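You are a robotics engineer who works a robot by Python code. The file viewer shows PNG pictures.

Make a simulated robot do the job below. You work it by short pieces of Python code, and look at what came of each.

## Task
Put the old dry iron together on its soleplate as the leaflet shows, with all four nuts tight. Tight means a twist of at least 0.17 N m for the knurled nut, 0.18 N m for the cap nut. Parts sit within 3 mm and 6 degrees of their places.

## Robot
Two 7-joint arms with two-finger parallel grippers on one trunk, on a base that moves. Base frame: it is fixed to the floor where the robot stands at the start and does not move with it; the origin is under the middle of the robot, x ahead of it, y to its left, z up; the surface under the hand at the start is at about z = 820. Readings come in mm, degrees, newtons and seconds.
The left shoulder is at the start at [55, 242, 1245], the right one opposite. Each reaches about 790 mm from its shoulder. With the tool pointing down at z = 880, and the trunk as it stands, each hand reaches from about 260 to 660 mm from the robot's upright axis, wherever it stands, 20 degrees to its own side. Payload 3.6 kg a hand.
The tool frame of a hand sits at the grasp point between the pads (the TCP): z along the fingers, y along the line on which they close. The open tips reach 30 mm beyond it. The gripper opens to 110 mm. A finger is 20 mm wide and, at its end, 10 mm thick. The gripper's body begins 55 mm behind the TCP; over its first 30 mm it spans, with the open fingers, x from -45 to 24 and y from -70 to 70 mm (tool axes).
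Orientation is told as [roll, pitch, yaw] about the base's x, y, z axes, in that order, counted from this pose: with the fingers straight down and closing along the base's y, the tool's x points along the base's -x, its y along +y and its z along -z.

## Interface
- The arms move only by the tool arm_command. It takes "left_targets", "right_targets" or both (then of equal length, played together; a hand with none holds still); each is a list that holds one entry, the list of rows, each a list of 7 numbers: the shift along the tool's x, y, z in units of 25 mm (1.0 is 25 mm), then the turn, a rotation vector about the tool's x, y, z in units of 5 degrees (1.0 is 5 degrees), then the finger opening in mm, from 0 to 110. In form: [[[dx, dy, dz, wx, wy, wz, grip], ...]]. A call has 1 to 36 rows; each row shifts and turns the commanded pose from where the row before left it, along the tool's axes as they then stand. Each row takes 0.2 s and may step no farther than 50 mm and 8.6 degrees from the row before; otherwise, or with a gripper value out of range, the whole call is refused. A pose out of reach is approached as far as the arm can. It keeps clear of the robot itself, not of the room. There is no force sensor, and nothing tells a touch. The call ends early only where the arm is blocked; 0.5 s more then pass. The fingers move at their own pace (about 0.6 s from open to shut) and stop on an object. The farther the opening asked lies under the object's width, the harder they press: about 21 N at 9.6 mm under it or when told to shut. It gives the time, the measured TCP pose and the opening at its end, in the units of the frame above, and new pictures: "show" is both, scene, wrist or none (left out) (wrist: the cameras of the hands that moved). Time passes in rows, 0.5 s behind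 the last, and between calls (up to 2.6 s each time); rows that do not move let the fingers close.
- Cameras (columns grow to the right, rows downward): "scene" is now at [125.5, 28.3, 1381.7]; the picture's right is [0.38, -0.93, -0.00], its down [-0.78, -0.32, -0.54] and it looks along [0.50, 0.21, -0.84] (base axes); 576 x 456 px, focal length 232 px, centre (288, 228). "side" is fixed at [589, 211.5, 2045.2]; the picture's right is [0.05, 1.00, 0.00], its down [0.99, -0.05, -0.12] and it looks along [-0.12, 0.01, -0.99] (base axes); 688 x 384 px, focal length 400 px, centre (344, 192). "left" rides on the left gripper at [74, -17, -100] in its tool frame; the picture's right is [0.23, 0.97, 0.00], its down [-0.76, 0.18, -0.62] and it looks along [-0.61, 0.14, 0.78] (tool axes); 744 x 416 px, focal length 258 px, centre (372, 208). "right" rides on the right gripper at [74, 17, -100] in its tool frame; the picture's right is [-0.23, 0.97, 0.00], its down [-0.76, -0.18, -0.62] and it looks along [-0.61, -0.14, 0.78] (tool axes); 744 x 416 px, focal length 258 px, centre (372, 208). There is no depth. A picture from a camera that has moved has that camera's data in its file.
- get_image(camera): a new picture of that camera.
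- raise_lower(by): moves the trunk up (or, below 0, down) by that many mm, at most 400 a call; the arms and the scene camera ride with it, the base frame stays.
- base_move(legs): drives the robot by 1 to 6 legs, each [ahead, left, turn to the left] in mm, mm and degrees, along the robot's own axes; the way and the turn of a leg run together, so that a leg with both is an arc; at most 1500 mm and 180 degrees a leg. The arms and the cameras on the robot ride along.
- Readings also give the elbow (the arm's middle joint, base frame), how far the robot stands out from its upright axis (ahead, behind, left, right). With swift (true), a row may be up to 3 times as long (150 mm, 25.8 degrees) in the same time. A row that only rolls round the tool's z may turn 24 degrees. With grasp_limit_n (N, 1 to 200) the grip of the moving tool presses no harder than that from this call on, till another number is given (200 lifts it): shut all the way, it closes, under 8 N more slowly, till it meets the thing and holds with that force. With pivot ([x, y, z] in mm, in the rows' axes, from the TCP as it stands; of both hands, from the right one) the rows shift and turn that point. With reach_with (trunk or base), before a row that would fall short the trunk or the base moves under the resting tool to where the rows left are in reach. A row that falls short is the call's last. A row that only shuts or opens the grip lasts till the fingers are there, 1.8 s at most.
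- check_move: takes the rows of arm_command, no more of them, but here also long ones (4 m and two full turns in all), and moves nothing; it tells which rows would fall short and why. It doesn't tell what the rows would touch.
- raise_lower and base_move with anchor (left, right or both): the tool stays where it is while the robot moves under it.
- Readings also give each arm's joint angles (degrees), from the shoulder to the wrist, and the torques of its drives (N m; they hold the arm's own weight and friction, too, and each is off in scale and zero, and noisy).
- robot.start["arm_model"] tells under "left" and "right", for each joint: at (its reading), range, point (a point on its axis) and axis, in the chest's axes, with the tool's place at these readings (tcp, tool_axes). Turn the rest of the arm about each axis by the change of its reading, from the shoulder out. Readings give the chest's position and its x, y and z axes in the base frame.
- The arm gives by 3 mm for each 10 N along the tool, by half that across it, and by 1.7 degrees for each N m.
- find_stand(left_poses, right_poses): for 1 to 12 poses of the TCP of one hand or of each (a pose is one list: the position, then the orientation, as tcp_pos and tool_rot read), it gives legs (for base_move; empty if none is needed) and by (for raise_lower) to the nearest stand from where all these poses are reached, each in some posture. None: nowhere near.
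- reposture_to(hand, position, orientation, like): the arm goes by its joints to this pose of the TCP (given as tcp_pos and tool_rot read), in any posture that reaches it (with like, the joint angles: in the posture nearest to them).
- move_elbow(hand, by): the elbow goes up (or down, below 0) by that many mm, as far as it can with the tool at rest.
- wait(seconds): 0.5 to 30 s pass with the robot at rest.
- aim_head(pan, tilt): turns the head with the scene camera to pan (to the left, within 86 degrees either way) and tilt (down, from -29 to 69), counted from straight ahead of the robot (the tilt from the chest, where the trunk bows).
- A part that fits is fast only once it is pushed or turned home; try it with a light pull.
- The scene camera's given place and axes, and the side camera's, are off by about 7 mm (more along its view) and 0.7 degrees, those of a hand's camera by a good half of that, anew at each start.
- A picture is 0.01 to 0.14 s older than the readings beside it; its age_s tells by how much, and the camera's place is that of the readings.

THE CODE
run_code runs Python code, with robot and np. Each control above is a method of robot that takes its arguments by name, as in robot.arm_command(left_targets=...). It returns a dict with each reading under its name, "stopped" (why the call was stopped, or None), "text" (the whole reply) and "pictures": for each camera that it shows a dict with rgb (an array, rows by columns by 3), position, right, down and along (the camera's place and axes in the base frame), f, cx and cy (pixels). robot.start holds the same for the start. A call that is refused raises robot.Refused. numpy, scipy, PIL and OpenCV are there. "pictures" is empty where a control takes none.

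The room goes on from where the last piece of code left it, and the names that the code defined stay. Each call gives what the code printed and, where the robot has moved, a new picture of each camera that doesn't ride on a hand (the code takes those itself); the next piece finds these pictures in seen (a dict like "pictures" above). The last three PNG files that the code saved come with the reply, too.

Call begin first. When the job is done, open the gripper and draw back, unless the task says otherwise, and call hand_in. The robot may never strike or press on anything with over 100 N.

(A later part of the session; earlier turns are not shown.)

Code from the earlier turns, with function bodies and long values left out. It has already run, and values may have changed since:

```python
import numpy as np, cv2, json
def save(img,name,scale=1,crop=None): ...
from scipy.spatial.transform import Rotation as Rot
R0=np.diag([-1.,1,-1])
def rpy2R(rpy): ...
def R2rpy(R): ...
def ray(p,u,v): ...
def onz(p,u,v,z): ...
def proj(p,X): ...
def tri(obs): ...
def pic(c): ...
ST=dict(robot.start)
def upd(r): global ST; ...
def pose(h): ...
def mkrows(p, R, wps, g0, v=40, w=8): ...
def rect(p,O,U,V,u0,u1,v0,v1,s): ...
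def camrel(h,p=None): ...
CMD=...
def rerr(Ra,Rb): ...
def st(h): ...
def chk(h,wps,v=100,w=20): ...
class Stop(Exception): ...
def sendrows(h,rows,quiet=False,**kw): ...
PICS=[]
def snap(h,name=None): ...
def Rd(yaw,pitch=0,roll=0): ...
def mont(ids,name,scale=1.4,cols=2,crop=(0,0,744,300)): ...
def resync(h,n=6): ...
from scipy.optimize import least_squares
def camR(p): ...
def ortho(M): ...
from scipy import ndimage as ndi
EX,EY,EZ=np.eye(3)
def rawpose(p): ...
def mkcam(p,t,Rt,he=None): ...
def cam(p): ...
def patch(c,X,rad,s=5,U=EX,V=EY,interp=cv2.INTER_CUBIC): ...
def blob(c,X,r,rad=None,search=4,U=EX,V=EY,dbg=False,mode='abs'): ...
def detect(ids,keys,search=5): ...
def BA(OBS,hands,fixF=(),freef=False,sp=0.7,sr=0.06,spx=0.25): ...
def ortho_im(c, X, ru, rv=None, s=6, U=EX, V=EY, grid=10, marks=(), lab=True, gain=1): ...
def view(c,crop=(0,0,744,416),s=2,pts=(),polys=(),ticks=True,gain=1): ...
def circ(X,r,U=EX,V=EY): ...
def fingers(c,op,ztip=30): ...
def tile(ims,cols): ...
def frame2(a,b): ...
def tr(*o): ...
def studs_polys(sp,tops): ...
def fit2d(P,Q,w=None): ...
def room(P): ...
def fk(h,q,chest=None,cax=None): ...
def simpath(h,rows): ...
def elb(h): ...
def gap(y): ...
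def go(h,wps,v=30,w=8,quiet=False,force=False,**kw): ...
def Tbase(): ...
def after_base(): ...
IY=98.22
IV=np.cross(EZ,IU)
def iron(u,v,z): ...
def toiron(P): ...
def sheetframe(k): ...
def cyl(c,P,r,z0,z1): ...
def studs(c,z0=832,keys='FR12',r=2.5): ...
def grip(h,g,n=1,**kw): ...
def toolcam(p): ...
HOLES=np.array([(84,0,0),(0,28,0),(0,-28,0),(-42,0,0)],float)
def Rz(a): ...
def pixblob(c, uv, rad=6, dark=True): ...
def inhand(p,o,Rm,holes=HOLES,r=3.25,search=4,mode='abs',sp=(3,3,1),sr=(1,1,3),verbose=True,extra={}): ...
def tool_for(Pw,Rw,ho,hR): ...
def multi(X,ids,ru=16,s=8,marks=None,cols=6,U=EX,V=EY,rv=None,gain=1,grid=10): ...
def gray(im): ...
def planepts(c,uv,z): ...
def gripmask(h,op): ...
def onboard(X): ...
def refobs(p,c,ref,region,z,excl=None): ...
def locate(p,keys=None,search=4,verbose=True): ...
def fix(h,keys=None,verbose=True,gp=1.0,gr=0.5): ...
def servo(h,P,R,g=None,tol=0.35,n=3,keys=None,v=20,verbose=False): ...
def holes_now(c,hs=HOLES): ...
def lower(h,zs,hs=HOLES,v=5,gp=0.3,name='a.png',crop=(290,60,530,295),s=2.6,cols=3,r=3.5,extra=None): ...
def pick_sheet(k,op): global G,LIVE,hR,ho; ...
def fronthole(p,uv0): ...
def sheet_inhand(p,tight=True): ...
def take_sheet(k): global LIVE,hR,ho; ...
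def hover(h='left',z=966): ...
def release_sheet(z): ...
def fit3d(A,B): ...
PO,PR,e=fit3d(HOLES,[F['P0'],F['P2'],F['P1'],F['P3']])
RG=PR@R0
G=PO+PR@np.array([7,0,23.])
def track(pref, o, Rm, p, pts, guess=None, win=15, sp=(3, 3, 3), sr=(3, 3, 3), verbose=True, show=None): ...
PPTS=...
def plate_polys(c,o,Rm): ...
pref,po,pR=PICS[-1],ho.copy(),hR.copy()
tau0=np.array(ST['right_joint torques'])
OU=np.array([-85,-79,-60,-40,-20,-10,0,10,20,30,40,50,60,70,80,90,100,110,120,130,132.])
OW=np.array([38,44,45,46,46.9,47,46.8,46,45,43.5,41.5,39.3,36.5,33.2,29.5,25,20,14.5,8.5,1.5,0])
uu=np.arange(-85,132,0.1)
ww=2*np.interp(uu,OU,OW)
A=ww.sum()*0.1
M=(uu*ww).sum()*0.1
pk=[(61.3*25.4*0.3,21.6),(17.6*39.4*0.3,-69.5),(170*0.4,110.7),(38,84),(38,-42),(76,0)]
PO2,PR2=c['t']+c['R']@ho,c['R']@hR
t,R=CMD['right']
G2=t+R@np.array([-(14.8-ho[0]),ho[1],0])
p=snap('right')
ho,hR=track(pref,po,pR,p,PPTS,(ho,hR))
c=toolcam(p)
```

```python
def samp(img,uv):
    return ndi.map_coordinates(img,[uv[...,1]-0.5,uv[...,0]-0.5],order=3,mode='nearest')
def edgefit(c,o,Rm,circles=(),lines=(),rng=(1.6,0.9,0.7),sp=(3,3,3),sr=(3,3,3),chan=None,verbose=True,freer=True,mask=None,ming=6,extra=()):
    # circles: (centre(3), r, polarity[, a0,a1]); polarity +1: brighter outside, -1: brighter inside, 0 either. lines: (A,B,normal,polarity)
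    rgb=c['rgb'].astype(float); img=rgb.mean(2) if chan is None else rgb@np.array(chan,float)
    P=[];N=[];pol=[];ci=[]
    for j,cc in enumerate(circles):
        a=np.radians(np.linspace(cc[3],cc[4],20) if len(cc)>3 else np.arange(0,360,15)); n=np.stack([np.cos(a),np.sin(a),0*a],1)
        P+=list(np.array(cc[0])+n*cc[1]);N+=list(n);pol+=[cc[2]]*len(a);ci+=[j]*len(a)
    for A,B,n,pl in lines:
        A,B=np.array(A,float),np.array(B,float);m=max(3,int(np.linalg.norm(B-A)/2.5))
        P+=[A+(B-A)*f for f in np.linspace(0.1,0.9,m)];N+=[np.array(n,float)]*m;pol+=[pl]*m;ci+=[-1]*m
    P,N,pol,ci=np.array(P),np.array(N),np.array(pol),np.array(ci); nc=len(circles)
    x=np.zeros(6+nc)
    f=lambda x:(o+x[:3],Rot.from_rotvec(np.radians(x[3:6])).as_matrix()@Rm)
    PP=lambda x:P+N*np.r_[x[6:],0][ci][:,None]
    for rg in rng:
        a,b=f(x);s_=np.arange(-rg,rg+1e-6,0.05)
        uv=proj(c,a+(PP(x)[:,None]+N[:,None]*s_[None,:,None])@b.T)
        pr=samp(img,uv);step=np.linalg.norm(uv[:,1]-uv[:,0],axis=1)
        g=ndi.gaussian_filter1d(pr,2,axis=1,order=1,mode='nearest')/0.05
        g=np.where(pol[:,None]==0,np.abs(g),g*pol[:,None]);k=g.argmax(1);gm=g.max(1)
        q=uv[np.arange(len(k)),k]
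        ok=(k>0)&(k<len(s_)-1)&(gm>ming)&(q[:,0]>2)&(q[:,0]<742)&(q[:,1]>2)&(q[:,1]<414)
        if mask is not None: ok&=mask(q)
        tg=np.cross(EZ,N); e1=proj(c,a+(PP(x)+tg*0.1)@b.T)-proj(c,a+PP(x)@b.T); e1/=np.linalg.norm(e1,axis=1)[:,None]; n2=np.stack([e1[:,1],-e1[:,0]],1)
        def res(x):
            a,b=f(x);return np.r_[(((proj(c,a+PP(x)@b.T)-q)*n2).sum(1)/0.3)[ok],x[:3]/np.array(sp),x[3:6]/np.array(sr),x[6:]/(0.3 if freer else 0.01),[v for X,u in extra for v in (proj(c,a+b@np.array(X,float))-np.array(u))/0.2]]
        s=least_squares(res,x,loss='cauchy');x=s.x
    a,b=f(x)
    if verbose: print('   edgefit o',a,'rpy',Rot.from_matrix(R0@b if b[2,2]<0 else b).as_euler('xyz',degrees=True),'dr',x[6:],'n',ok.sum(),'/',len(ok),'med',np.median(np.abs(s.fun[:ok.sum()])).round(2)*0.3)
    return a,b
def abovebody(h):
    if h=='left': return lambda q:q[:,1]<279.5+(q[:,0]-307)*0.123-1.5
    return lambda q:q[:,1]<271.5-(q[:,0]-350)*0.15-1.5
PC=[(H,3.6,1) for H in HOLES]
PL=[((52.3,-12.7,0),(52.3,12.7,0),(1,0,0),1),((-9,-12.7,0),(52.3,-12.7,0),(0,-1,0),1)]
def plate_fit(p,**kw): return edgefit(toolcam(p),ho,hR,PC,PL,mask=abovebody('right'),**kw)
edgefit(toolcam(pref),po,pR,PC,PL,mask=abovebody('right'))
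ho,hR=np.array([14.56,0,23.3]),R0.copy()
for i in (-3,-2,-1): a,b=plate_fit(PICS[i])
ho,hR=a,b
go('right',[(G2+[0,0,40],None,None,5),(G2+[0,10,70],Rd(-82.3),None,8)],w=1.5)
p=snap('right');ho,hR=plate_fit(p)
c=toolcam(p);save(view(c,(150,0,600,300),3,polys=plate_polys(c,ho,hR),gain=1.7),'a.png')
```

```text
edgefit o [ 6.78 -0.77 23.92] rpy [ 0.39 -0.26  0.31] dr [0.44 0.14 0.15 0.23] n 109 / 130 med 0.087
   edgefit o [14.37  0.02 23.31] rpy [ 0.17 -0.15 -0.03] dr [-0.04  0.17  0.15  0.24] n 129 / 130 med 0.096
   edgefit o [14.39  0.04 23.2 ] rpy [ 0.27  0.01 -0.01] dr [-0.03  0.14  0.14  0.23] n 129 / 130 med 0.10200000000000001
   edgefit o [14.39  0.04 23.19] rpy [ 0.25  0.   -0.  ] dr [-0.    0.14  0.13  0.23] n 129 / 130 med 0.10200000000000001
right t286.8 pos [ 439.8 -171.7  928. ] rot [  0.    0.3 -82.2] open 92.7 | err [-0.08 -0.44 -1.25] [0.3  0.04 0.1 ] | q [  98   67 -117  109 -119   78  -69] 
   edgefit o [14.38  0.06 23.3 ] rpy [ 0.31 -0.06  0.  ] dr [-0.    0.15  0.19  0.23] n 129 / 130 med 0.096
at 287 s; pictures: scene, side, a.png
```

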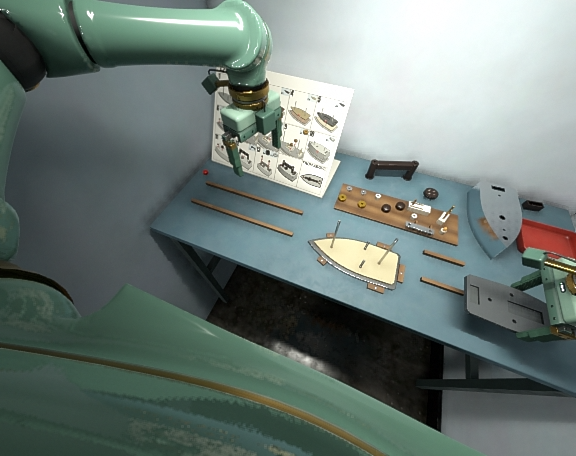

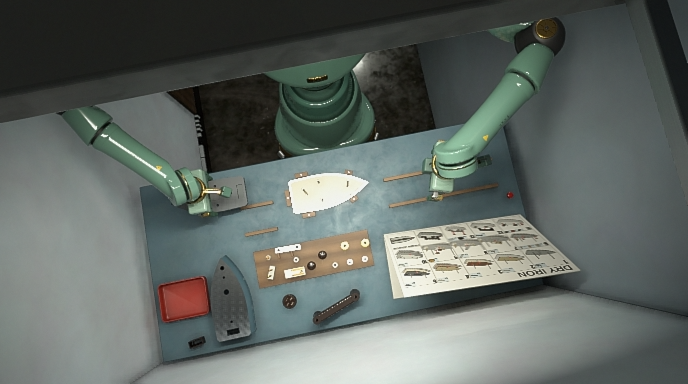

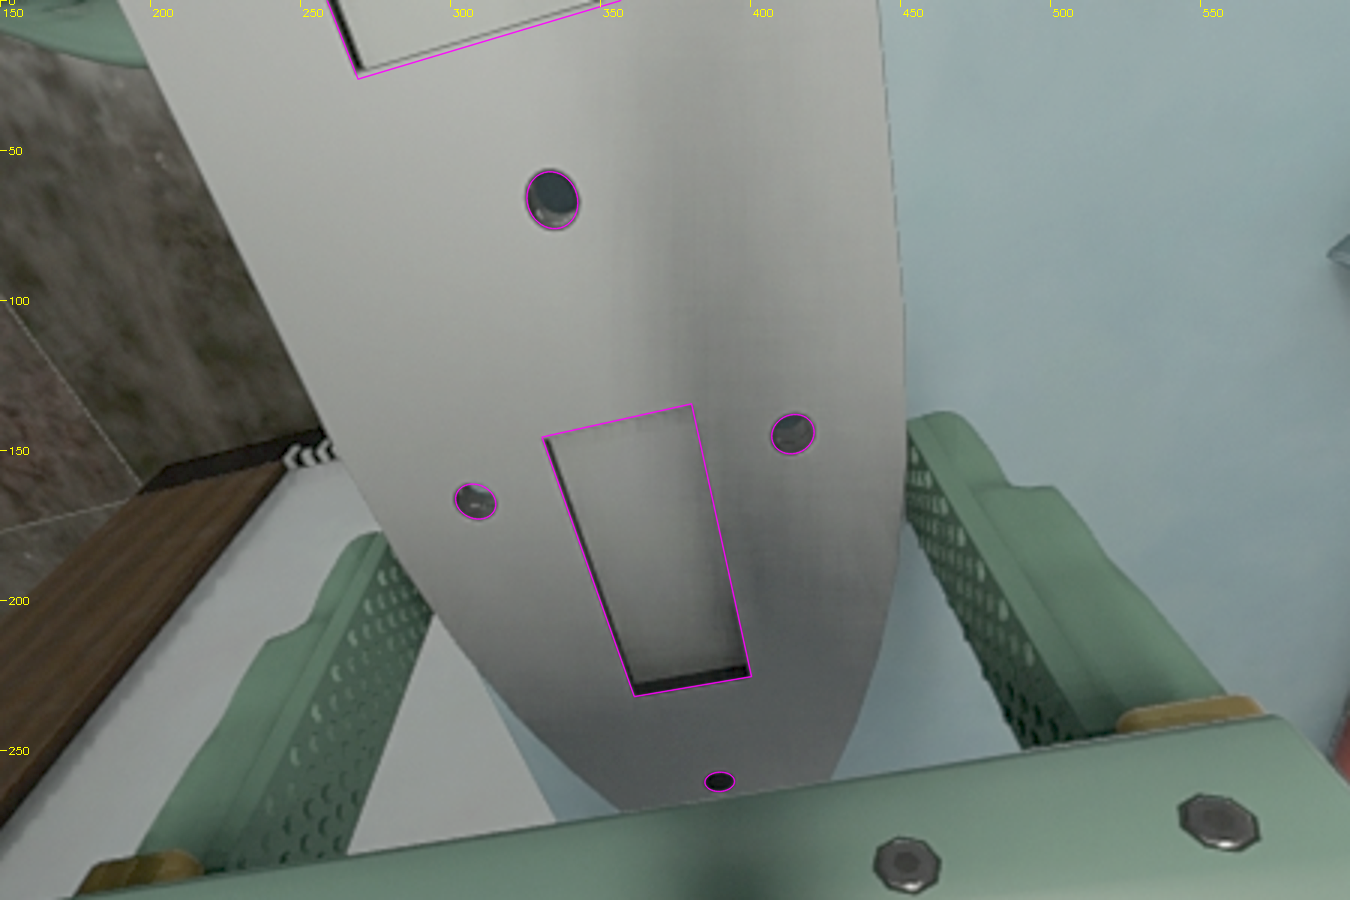

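```python
go('right',[([440,-110,960],Rd(-110),None,8),([440,-70,990],Rd(-172),None,8)],w=4)
p=snap('right');plate_fit(p)
P1,R1=tool_for(iron(0,0,990),Rz(IY),ho,hR)
go('right',[([440,-50,1015],Rd(-220),None,8),([438,20,1015],Rd(IY),None,8),(P1,R1,None,12),(None,None,None)],w=4)
c=fix('right',gp=1,gr=0.7);ho,hR=plate_fit(PICS[-1])
P1,R1=tool_for(iron(0,0,974),Rz(IY),ho,hR)
c=servo('right',P1,R1,verbose=True,n=2,v=4,tol=0.6);plate_fit(PICS[-1])
print(holes_now(c))
save(view(c,(280,40,440,280),4.5,polys=plate_polys(c,ho,hR)+[(q,(0,255,0)) for q in studs(c,950,'FR')],gain=1.8),'b.png')
```

```text
right t292.2 pos [440.  -71.6 990. ] rot [  -0.4    0.2 -171.8] open 92.7 | err [ 0.  -1.6  0. ] [ 0.42 -0.14  0.2 ] | q [  95   57 -102  115 -124   94   30] 
   edgefit o [14.68  0.25 22.14] rpy [ 0.89  0.65 -0.17] dr [ 0.02 -0.22  0.1   0.25] n 120 / 130 med 0.12299999999999998
right t299.7 pos [ 431.2  151.8 1014.2] rot [-0.3  0.  98.4] open 92.7 | err [ 0.48 -0.8   0.92] [0.06 0.02 0.18] | q [  88   19  -88   97 -134  110  132] 
  pic 135 feats [] 35 corr [-0.12 -0.53 -0.68 -0.    0.01  0.01] med 0.2 | tool [ 431.49  151.3  1013.1 ] [-0.27 -0.04 98.38] vs cmd [ 0.76 -1.3  -0.19]
   edgefit o [13.78 -0.06 23.57] rpy [0.16 0.24 0.02] dr [ 0.01 -0.2  -0.06  0.13] n 115 / 130 med 0.135
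  pic 136 feats [] 38 corr [-0.01 -0.18 -0.91  0.    0.01  0.01] med 0.13 | tool [429.97 151.45 997.31] [-0.27 -0.19 97.94] vs cmd [-0.81 -0.42 -0.32]
   servo 136 [-0.81 -0.42 -0.32] [-0.03 -0.12 -0.27]
  pic 137 feats [] 37 corr [ 0.56 -0.71 -0.88 -0.    0.    0.  ] med 0.16 | tool [431.32 151.68 997.88] [-0.25 -0.26 97.98] vs cmd [ 0.54 -0.19  0.25]
   servo 137 [ 0.54 -0.19  0.25] [ 0.04 -0.09 -0.22]
   edgefit o [13.85  0.02 23.41] rpy [-0.03  0.33 -0.05] dr [ 0.02 -0.19 -0.1   0.17] n 115 / 130 med 0.12
[[ 83.74  -0.82 974.28]
 [ -0.15  27.51 974.2 ]
 [ -0.37 -28.49 974.29]
 [-42.26  -0.33 974.23]]
at 302 s; pictures: scene, side, b.png
```

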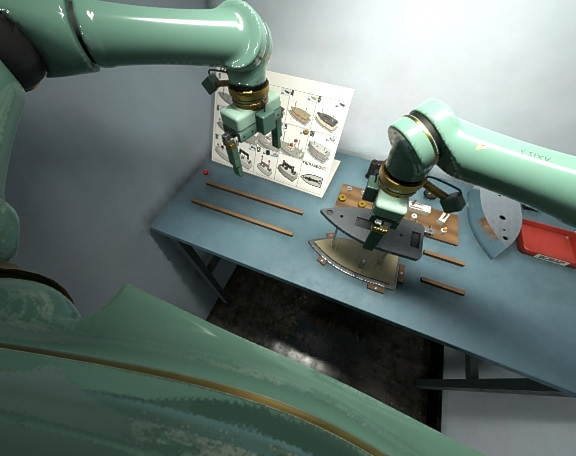

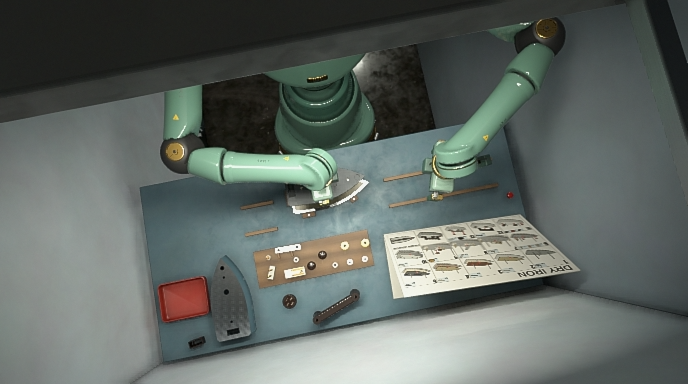

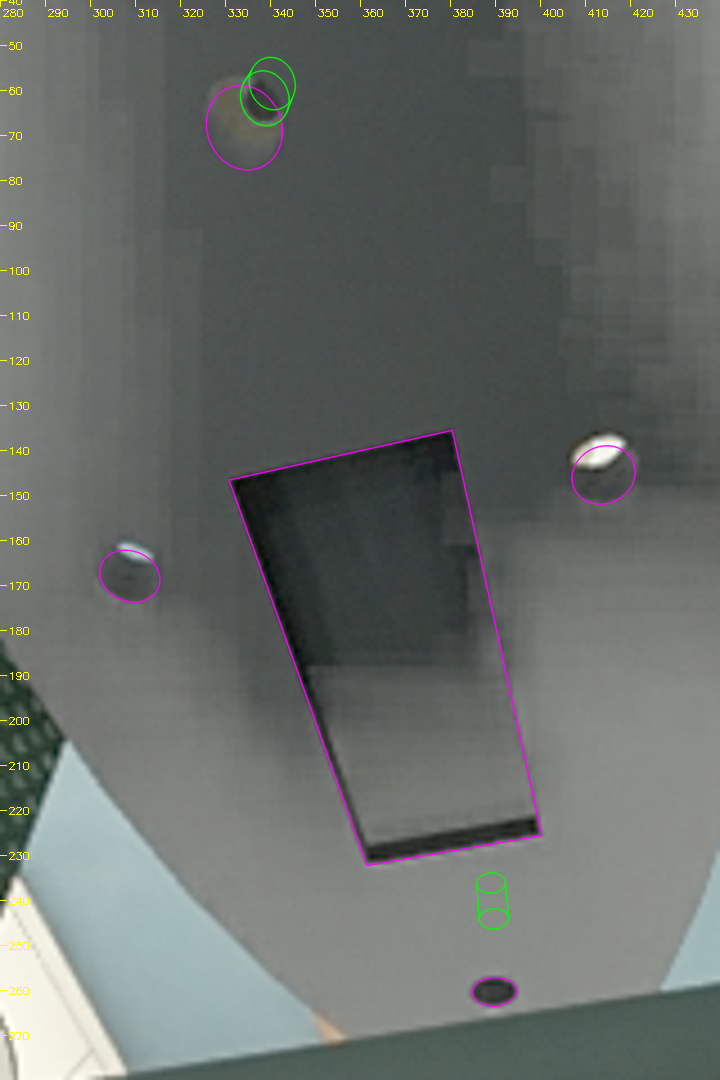

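```python
ho,hR=np.array([14.38,0.06,23.3]),R0@Rot.from_euler('xyz',[0.3,0,0],degrees=True).as_matrix()
PL2=[((52.3,-12.7,0),(52.3,12.7,0),(1,0,0),1),((-9,-12.7,0),(52.3,-12.7,0),(0,-1,0),1),((-9,12.7,0),(15,12.7,0),(0,1,0),1),((-9,-12.7,0),(-9,12.7,0),(-1,0,0),1)]
def pfit(p): return edgefit(toolcam(p),ho,hR,[(HOLES[0],3.6,1)],PL2,mask=abovebody('right'),rng=(3,1.5,0.8),sp=(0.5,0.5,0.5),sr=(0.5,5,1))
pfit(PICS[-1])
def lowerp(zs,v=2,gp=0.5,s=3.6):
    ims=[]
    for z in zs:
        P1,R1=tool_for(iron(0,0,z),Rz(IY),ho,hR)
        go('right',[(P1,R1,None,v),(None,None,None)],quiet=True); c=fix('right',gp=gp,gr=0.3,verbose=False)
        print(z,c['id'],holes_now(c)[[0,-1]].ravel(),'open',ST['right_opening'],np.array(ST['right_joint torques']))
        a,b=pfit(PICS[-1])
        ims.append(view(c,(280,40,440,280),s,polys=plate_polys(c,ho,hR),gain=1.8))
        if np.abs(rerr(b,hR)).max()>1.5: print('TILT'); break
    save(tile(ims,3),'a.png')
lowerp([971.5,970.5])
```

```text
edgefit o [13.95 -0.04 23.48] rpy [ 0.46  0.2  -0.01] dr [0.02] n 77 / 77 med 0.087
971.5 138 [ 84.76   0.75 971.16 -41.23   0.11 971.47] open 92.7 [19.63 -0.2  11.08  1.13 -0.15 -0.01 -0.04]
   edgefit o [13.91 -0.04 23.52] rpy [ 0.42  0.19 -0.02] dr [0.01] n 77 / 77 med 0.081
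970.5 139 [ 84.4    0.41 970.25 -41.6   -0.22 970.44] open 92.7 [19.78  0.43 10.97  1.14 -0.09  0.07 -0.07]
   edgefit o [13.84 -0.11 23.73] rpy [0.58 0.09 0.03] dr [0.01] n 77 / 77 med 0.087
at 304 s; pictures: scene, side, a.png
```

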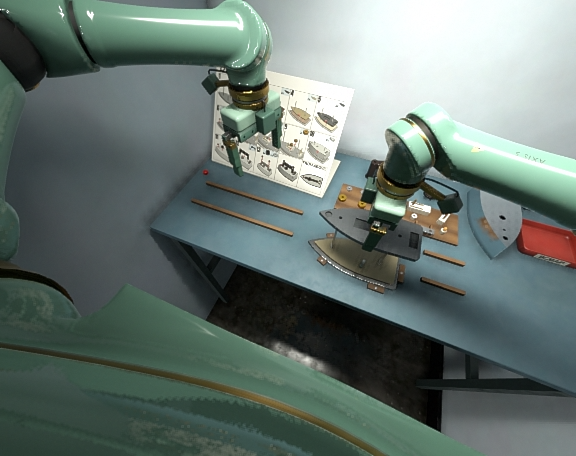

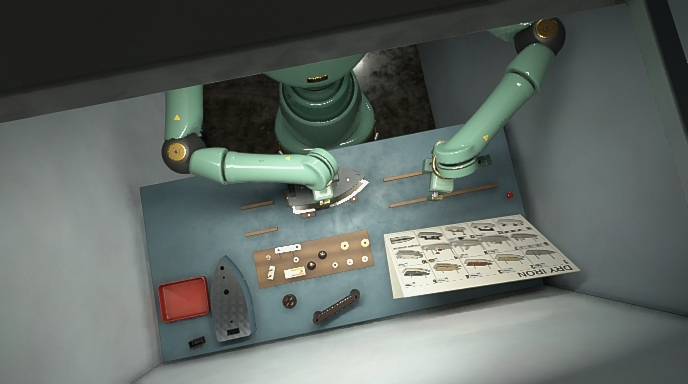

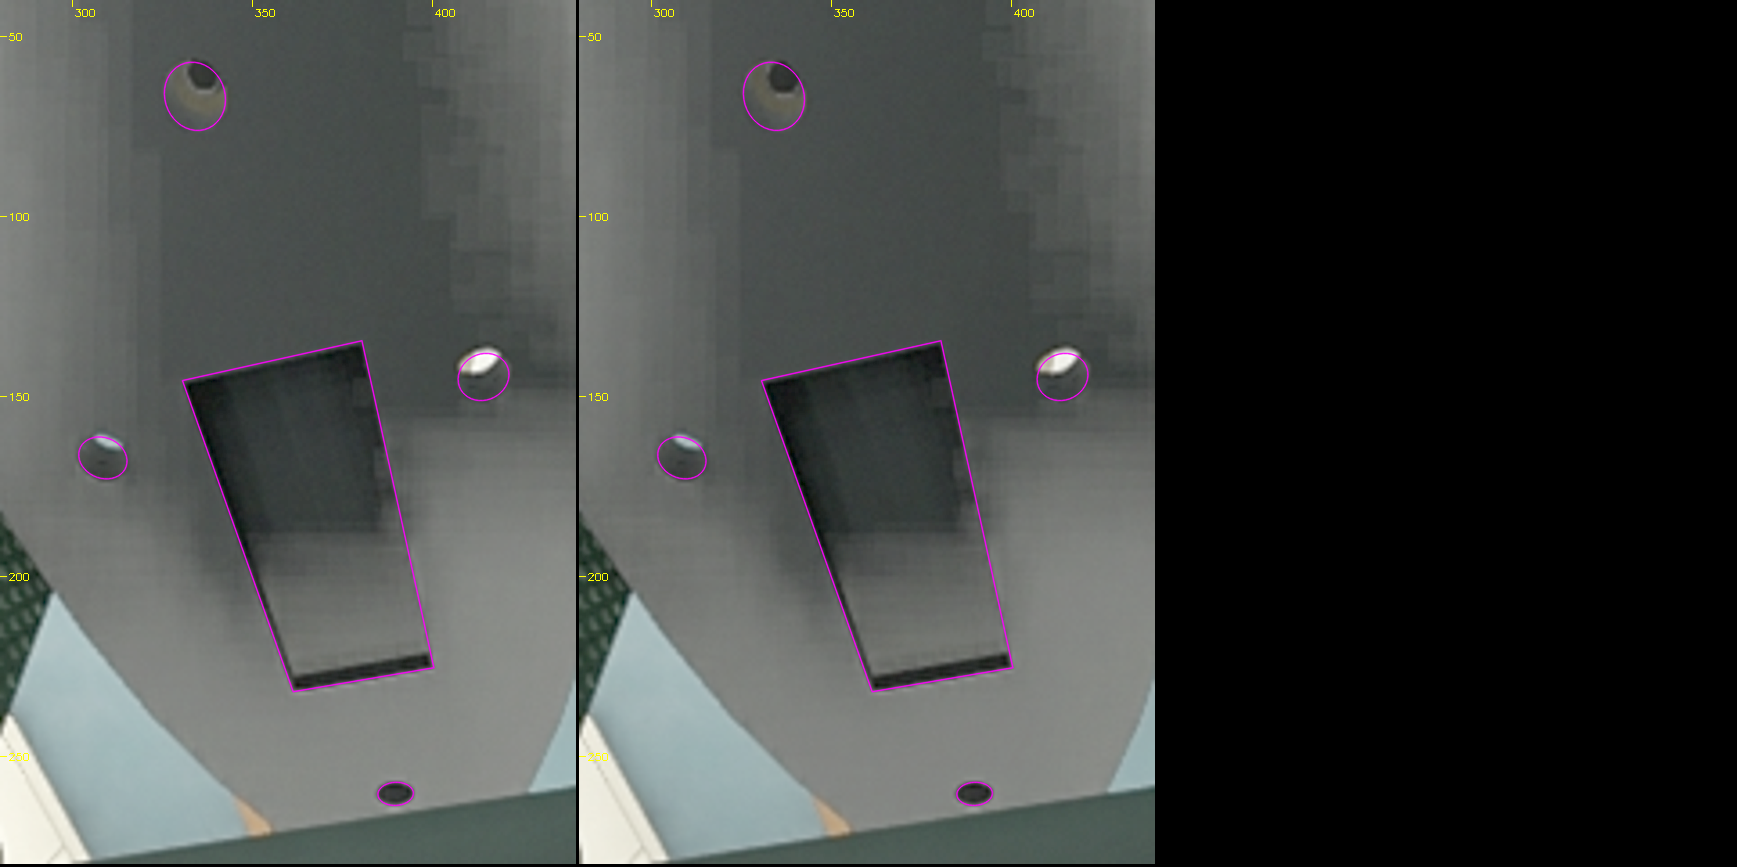

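```python
lowerp([965,958,950],gp=0.3)
```

```text
965 140 [ 83.7    0.15 963.6  -42.3   -0.46 963.87] open 92.7 [19.43  0.39 11.22  1.28 -0.15  0.07 -0.05]
   edgefit o [13.82 -0.03 23.54] rpy [ 0.39  0.54 -0.01] dr [-0.02] n 77 / 77 med 0.081
958 141 [ 83.41  -0.7  957.08 -42.59  -0.23 956.71] open 92.7 [19.92  0.5  10.7   1.24 -0.18  0.21 -0.13]
   edgefit o [13.88 -0.03 23.58] rpy [0.34 0.27 0.  ] dr [0.28] n 71 / 77 med 0.10200000000000001
950 142 [ 83.61  -0.93 956.08 -42.39  -0.55 956.45] open 92.7 [14.96  0.17  6.67  0.17 -0.48 -0.38 -0.05]
   edgefit o [14.05  0.01 23.4 ] rpy [ 0.38 -0.08 -0.01] dr [0.23] n 70 / 77 med 0.12
at 307 s; pictures: scene, side, a.png
```

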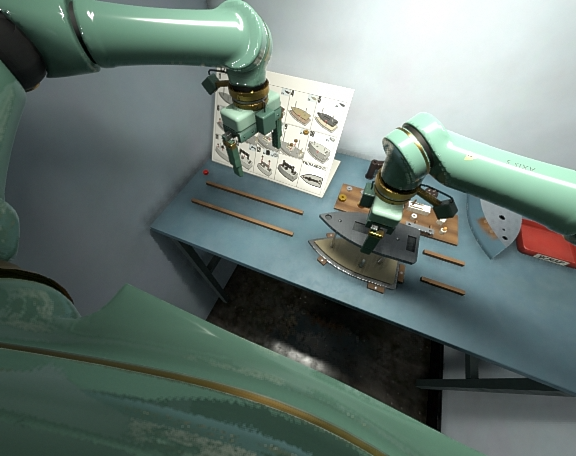

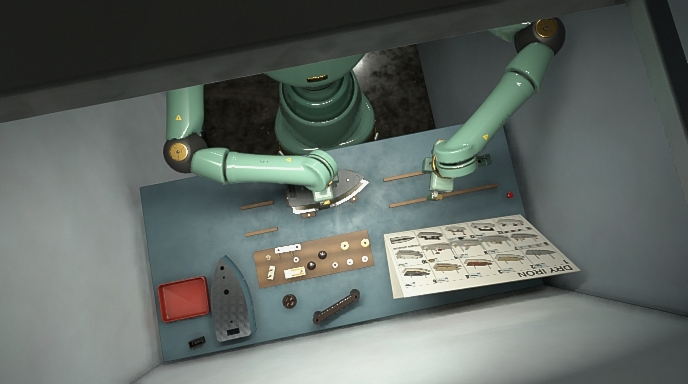

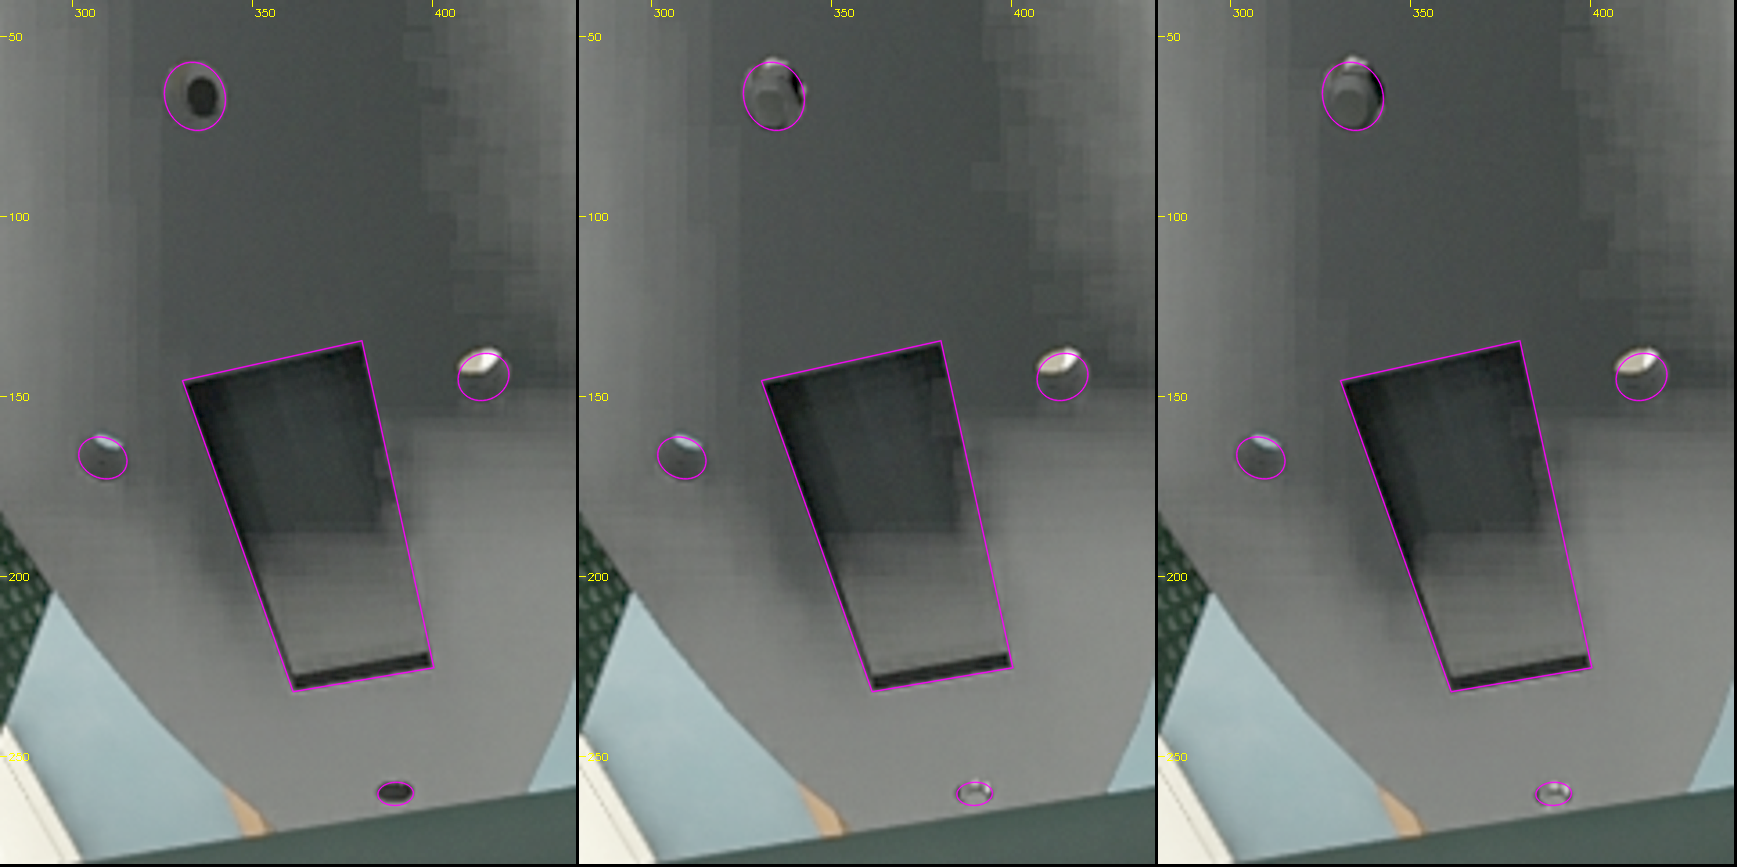

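```python
t,R=CMD['right']
go('right',[(t+[0,0,7.5],None,None,2),(None,None,None)],quiet=True)
c=fix('right',gp=1,gr=0.5,verbose=False);print(holes_now(c)[[0,-1]].ravel(),np.array(ST['right_joint torques']))
lowerp([958.5,958],gp=0.5)
```

```text
[ 84.11  -1.7  957.26 -41.89  -1.38 957.33] [19.91  0.31 11.31  1.37 -0.18  0.01 -0.04]
958.5 144 [ 84.28  -0.07 959.15 -41.72   0.28 958.95] open 92.7 [19.55 -0.38 10.87  1.17  0.04  0.22 -0.06]
   edgefit o [14.08  0.02 23.31] rpy [ 0.39  0.1  -0.06] dr [0.07] n 75 / 77 med 0.10200000000000001
958 145 [ 84.33  -0.34 958.63 -41.67   0.14 958.58] open 92.7 [19.58 -0.51 10.99  1.53  0.02  0.13 -0.04]
   edgefit o [14.04 -0.02 23.41] rpy [ 0.43  0.07 -0.02] dr [0.08] n 76 / 77 med 0.096
at 309 s; pictures: scene, side, a.png
```

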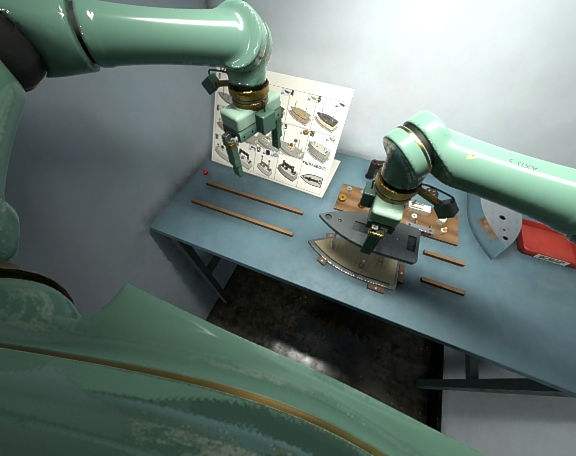

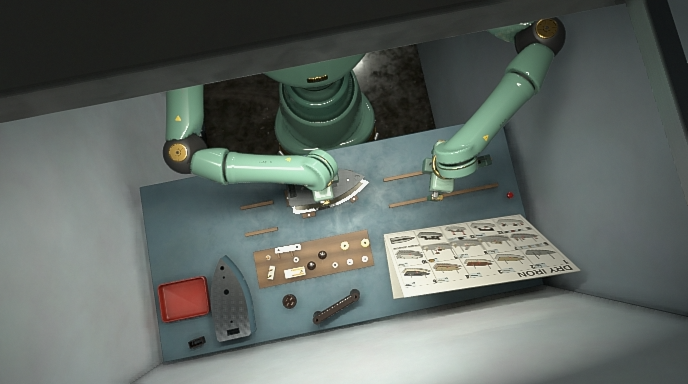

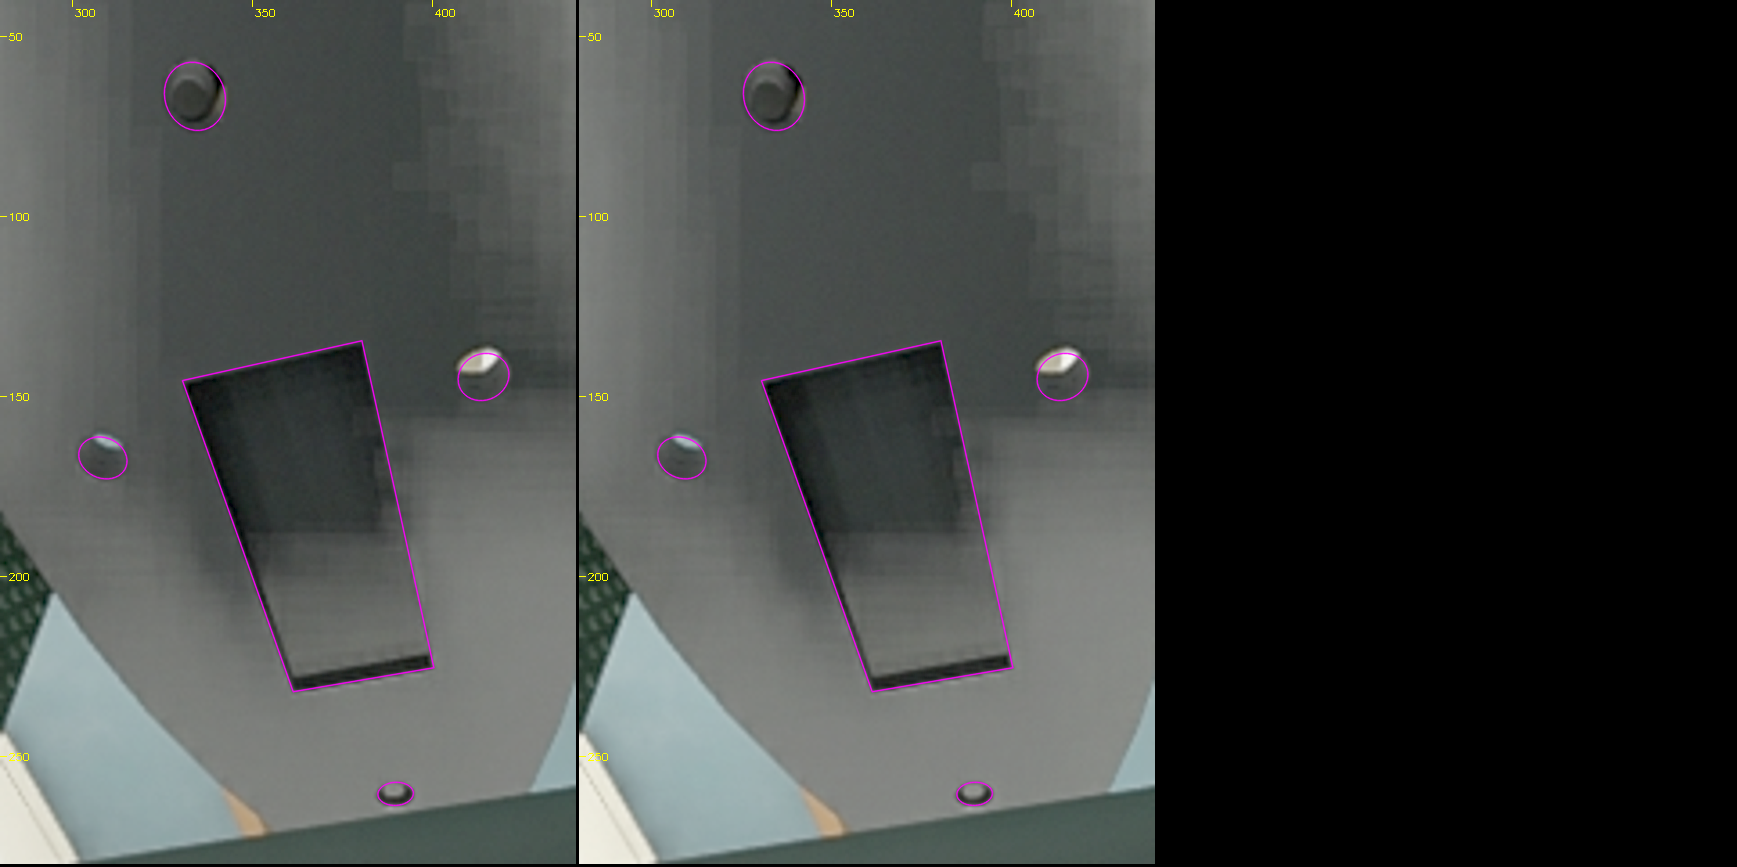

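```python
def lowerp(zs,v=2,gp=0.3,s=3.6):
    ims=[]
    for z in zs:
        P1,R1=tool_for(iron(0,0,z),Rz(IY),ho,hR)
        go('right',[(P1,R1,None,v),(None,None,None)],quiet=True); c=fix('right',gp=0,gr=0.3,verbose=False)
        e=c['t']-CMD['right'][0]; stuck=e[2]>2.0
        if not stuck: CMD['right'][0]=CMD['right'][0]+gp*e
        print(z,c['id'],holes_now(c)[[0,-1]].ravel(),'open',ST['right_opening'],np.array(ST['right_joint torques']))
        a,b=pfit(PICS[-1])
        ims.append(view(c,(280,40,440,280),s,polys=plate_polys(c,ho,hR),gain=1.8))
        if np.abs(rerr(b,hR)).max()>1.5 or stuck: print('TILT or STUCK'); break
    save(tile(ims,3),'a.png')
lowerp([953,946,935])
```

```text
953 146 [ 83.92   0.63 954.43 -42.08   0.25 954.42] open 92.7 [16.98 -0.11  9.3   1.4   0.32  0.55  0.01]
   edgefit o [13.5  -0.11 23.57] rpy [0.87 0.46 0.73] dr [0.02] n 56 / 77 med 0.12
946 147 [ 83.82   1.11 946.41 -42.17   0.84 945.81] open 92.7 [18.62  0.09  9.9   1.68  0.19  0.7  -0.01]
   edgefit o [13.64 -0.04 23.77] rpy [ 0.2   2.66 -0.07] dr [0.2] n 76 / 77 med 0.105
TILT or STUCK
at 311 s; pictures: scene, side, a.png
```

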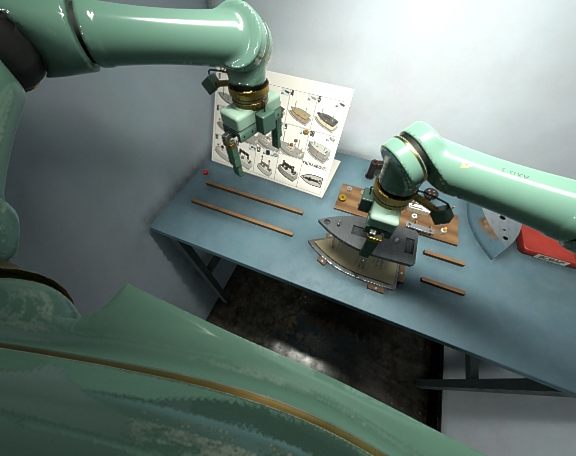

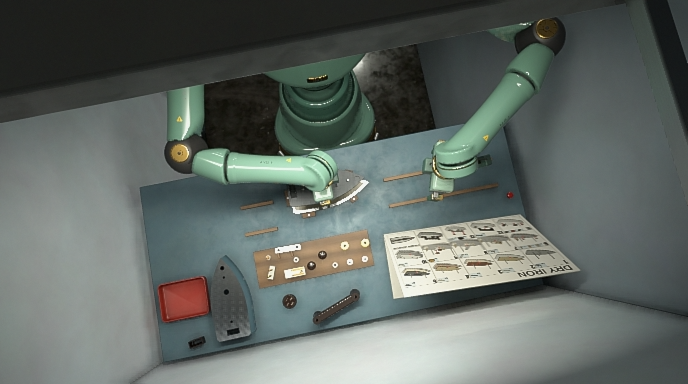

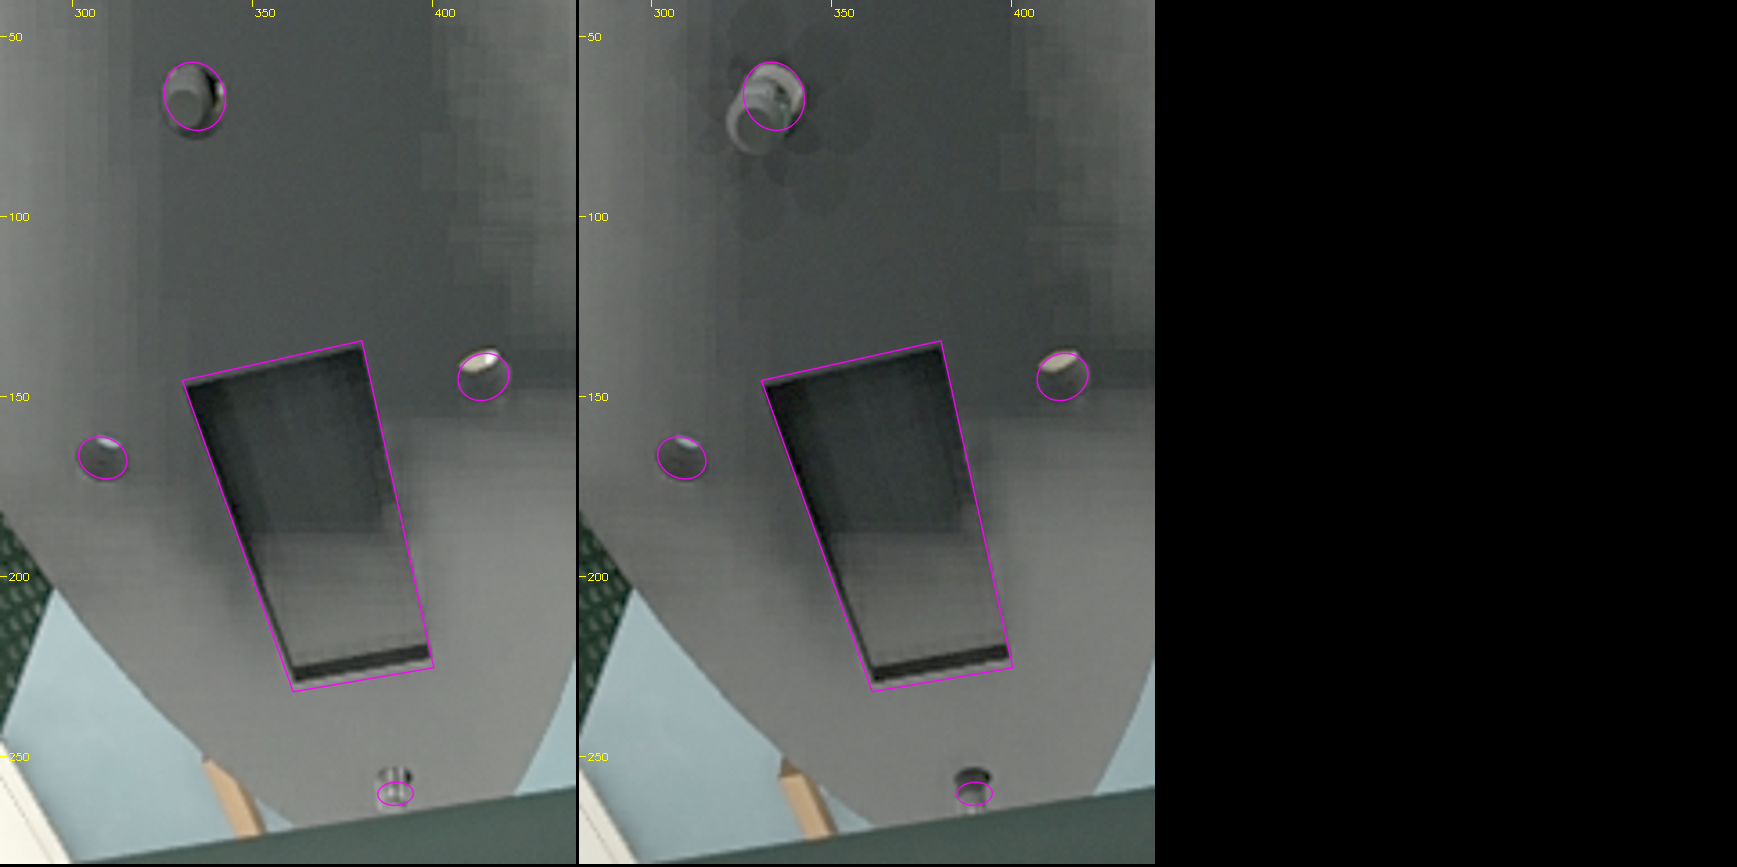

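```python
ho=np.array([14.0,0.0,23.65]);hR=R0@Rot.from_euler('xyz',[0.25,2.6,0],degrees=True).as_matrix()
ho,hR=pfit(PICS[-1]);ho[0]+=0.35
CMD['right'][0]=CMD['right'][0]+IV*0.4
lowerp([945,935,920,905,893,888],v=3)
```

```text
edgefit o [13.6  -0.05 23.84] rpy [ 0.14  2.63 -0.08] dr [0.2] n 76 / 77 med 0.10200000000000001
945 148 [ 84.22   0.79 945.04 -41.78   0.66 945.28] open 92.7 [19.67  1.13 10.63  1.22 -0.26  0.51  0.  ]
   edgefit o [13.33 -0.06 23.86] rpy [-0.05  4.39 -0.07] dr [0.05] n 76 / 77 med 0.081
TILT or STUCK
at 311 s; pictures: scene, side, a.png
```

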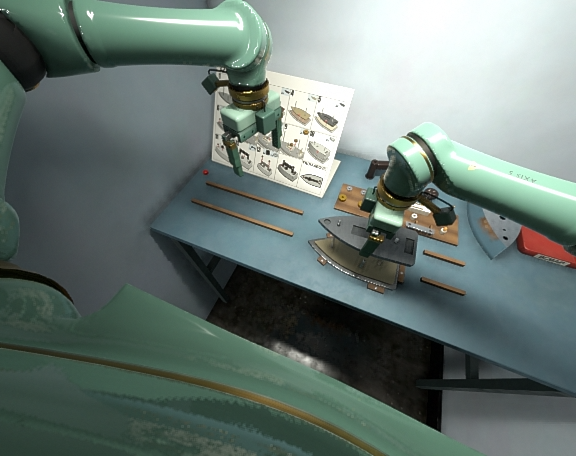

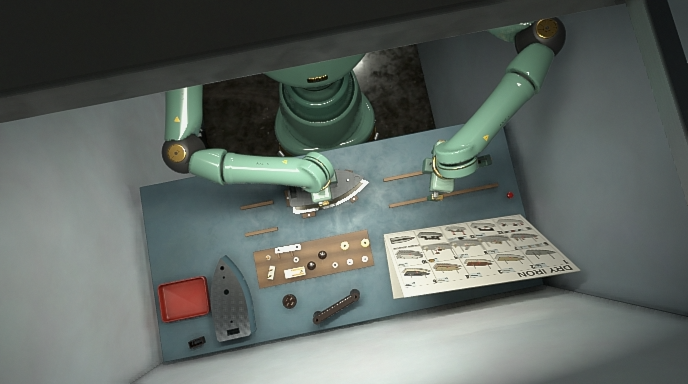

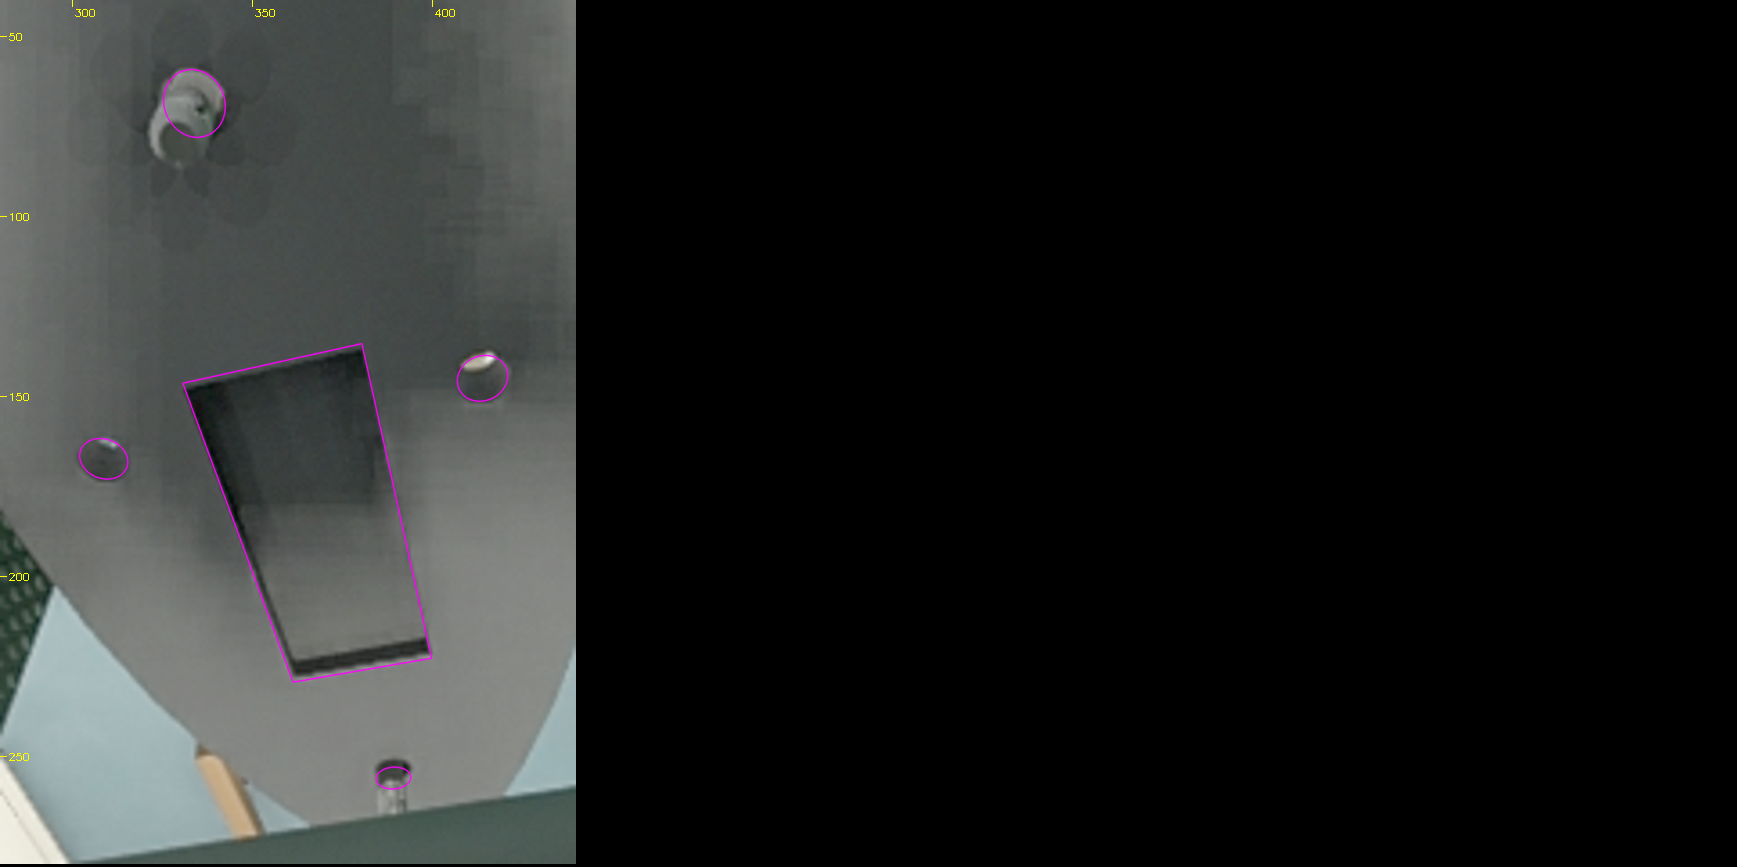

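```python
RT=CMD['right'][1].copy(); RT=tool_for(iron(0,0,900),Rz(IY),ho,hR)[1]
def pfit(p): 
    best=None
    for d in (0,-1.5,1.5):
        piv=ho+hR@np.array([5,0,-3.]); R2=hR@Rot.from_euler('y',d,degrees=True).as_matrix(); o2=piv-R2@np.array([5,0,-3.])
        c=toolcam(p);a,b=edgefit(c,o2,R2,[(HOLES[0],3.6,1,150,210)],PL2,mask=abovebody('right'),rng=(1.5,1.0,0.8),sp=(0.3,0.3,0.3),sr=(0.3,5,0.5),verbose=False)
        img=c['rgb'].astype(float).mean(2); V=np.linspace(-10,10,15)
        sc=np.mean(samp(img,proj(c,a+np.stack([V*0+53.2,V,V*0],1)@b.T))-samp(img,proj(c,a+np.stack([V*0+51.2,V,V*0],1)@b.T)))
        if best is None or sc>best[0]: best=(sc,a,b)
    print('   pfit',best[1],Rot.from_matrix(R0@best[2]).as_euler('xyz',degrees=True),round(best[0]))
    return best[1],best[2]
def lowerp(zs,v=3,gp=0.35,s=3.0,maxt=3.5):
    global ho,hR
    ims=[]
    for z in zs:
        P1=iron(0,0,z)-RT@(ho+hR@np.array([0.35*-1,0,-5.])*np.array([1,1,1]))+[0,0,-5]
        go('right',[(P1,RT,None,v),(None,None,None)],quiet=True); c=fix('right',gp=0,gr=0.3,verbose=False)
        e=c['t']-CMD['right'][0]; stuck=e[2]>2.0
        if not stuck: CMD['right'][0]=CMD['right'][0]+gp*e
        ho,hR=pfit(PICS[-1]); tilt=Rot.from_matrix(Rz(-IY)@c['R']@hR).as_euler('xyz',degrees=True)
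        print(z,c['id'],holes_now(c)[[0,-1]].ravel(),'tilt',tilt,'e',e,np.array(ST['right_joint torques'])[[0,2]])
        ims.append(view(c,(260,40,460,280),s,polys=plate_polys(c,ho,hR),gain=1.8))
        if np.abs(tilt).max()>maxt or stuck: print('TILT or STUCK'); break
    save(tile(ims,3),'a.png')
ho,hR=np.array([13.5,-0.05,23.85]),R0@Rot.from_euler('xyz',[0.1,4.3,0],degrees=True).as_matrix()
ho,hR=pfit(PICS[-1])
CMD['right'][0]=CMD['right'][0]+IV*0.3
lowerp([938,930,920,910,900,892])
```

```text
pfit [13.35 -0.08 23.86] [ 0.06  4.43 -0.03] 75
   pfit [13.61 -0.05 24.  ] [ 0.07  1.34 -0.01] 87
938 149 [ 83.87   0.73 939.55 -42.09   0.35 936.61] tilt [-0.07 -1.34  0.18] e [-0.4  -0.43 -0.23] [19.11 10.06]
   pfit [14.04 -0.06 24.22] [ 0.07 -2.8   0.02] 83
930 150 [ 83.75   0.48 938.35 -41.67  -0.16 926.28] tilt [-0.07 -5.5   0.29] e [-0.13  0.27  0.55] [18.73  9.7 ]
TILT or STUCK
at 313 s; pictures: scene, side, a.png
```

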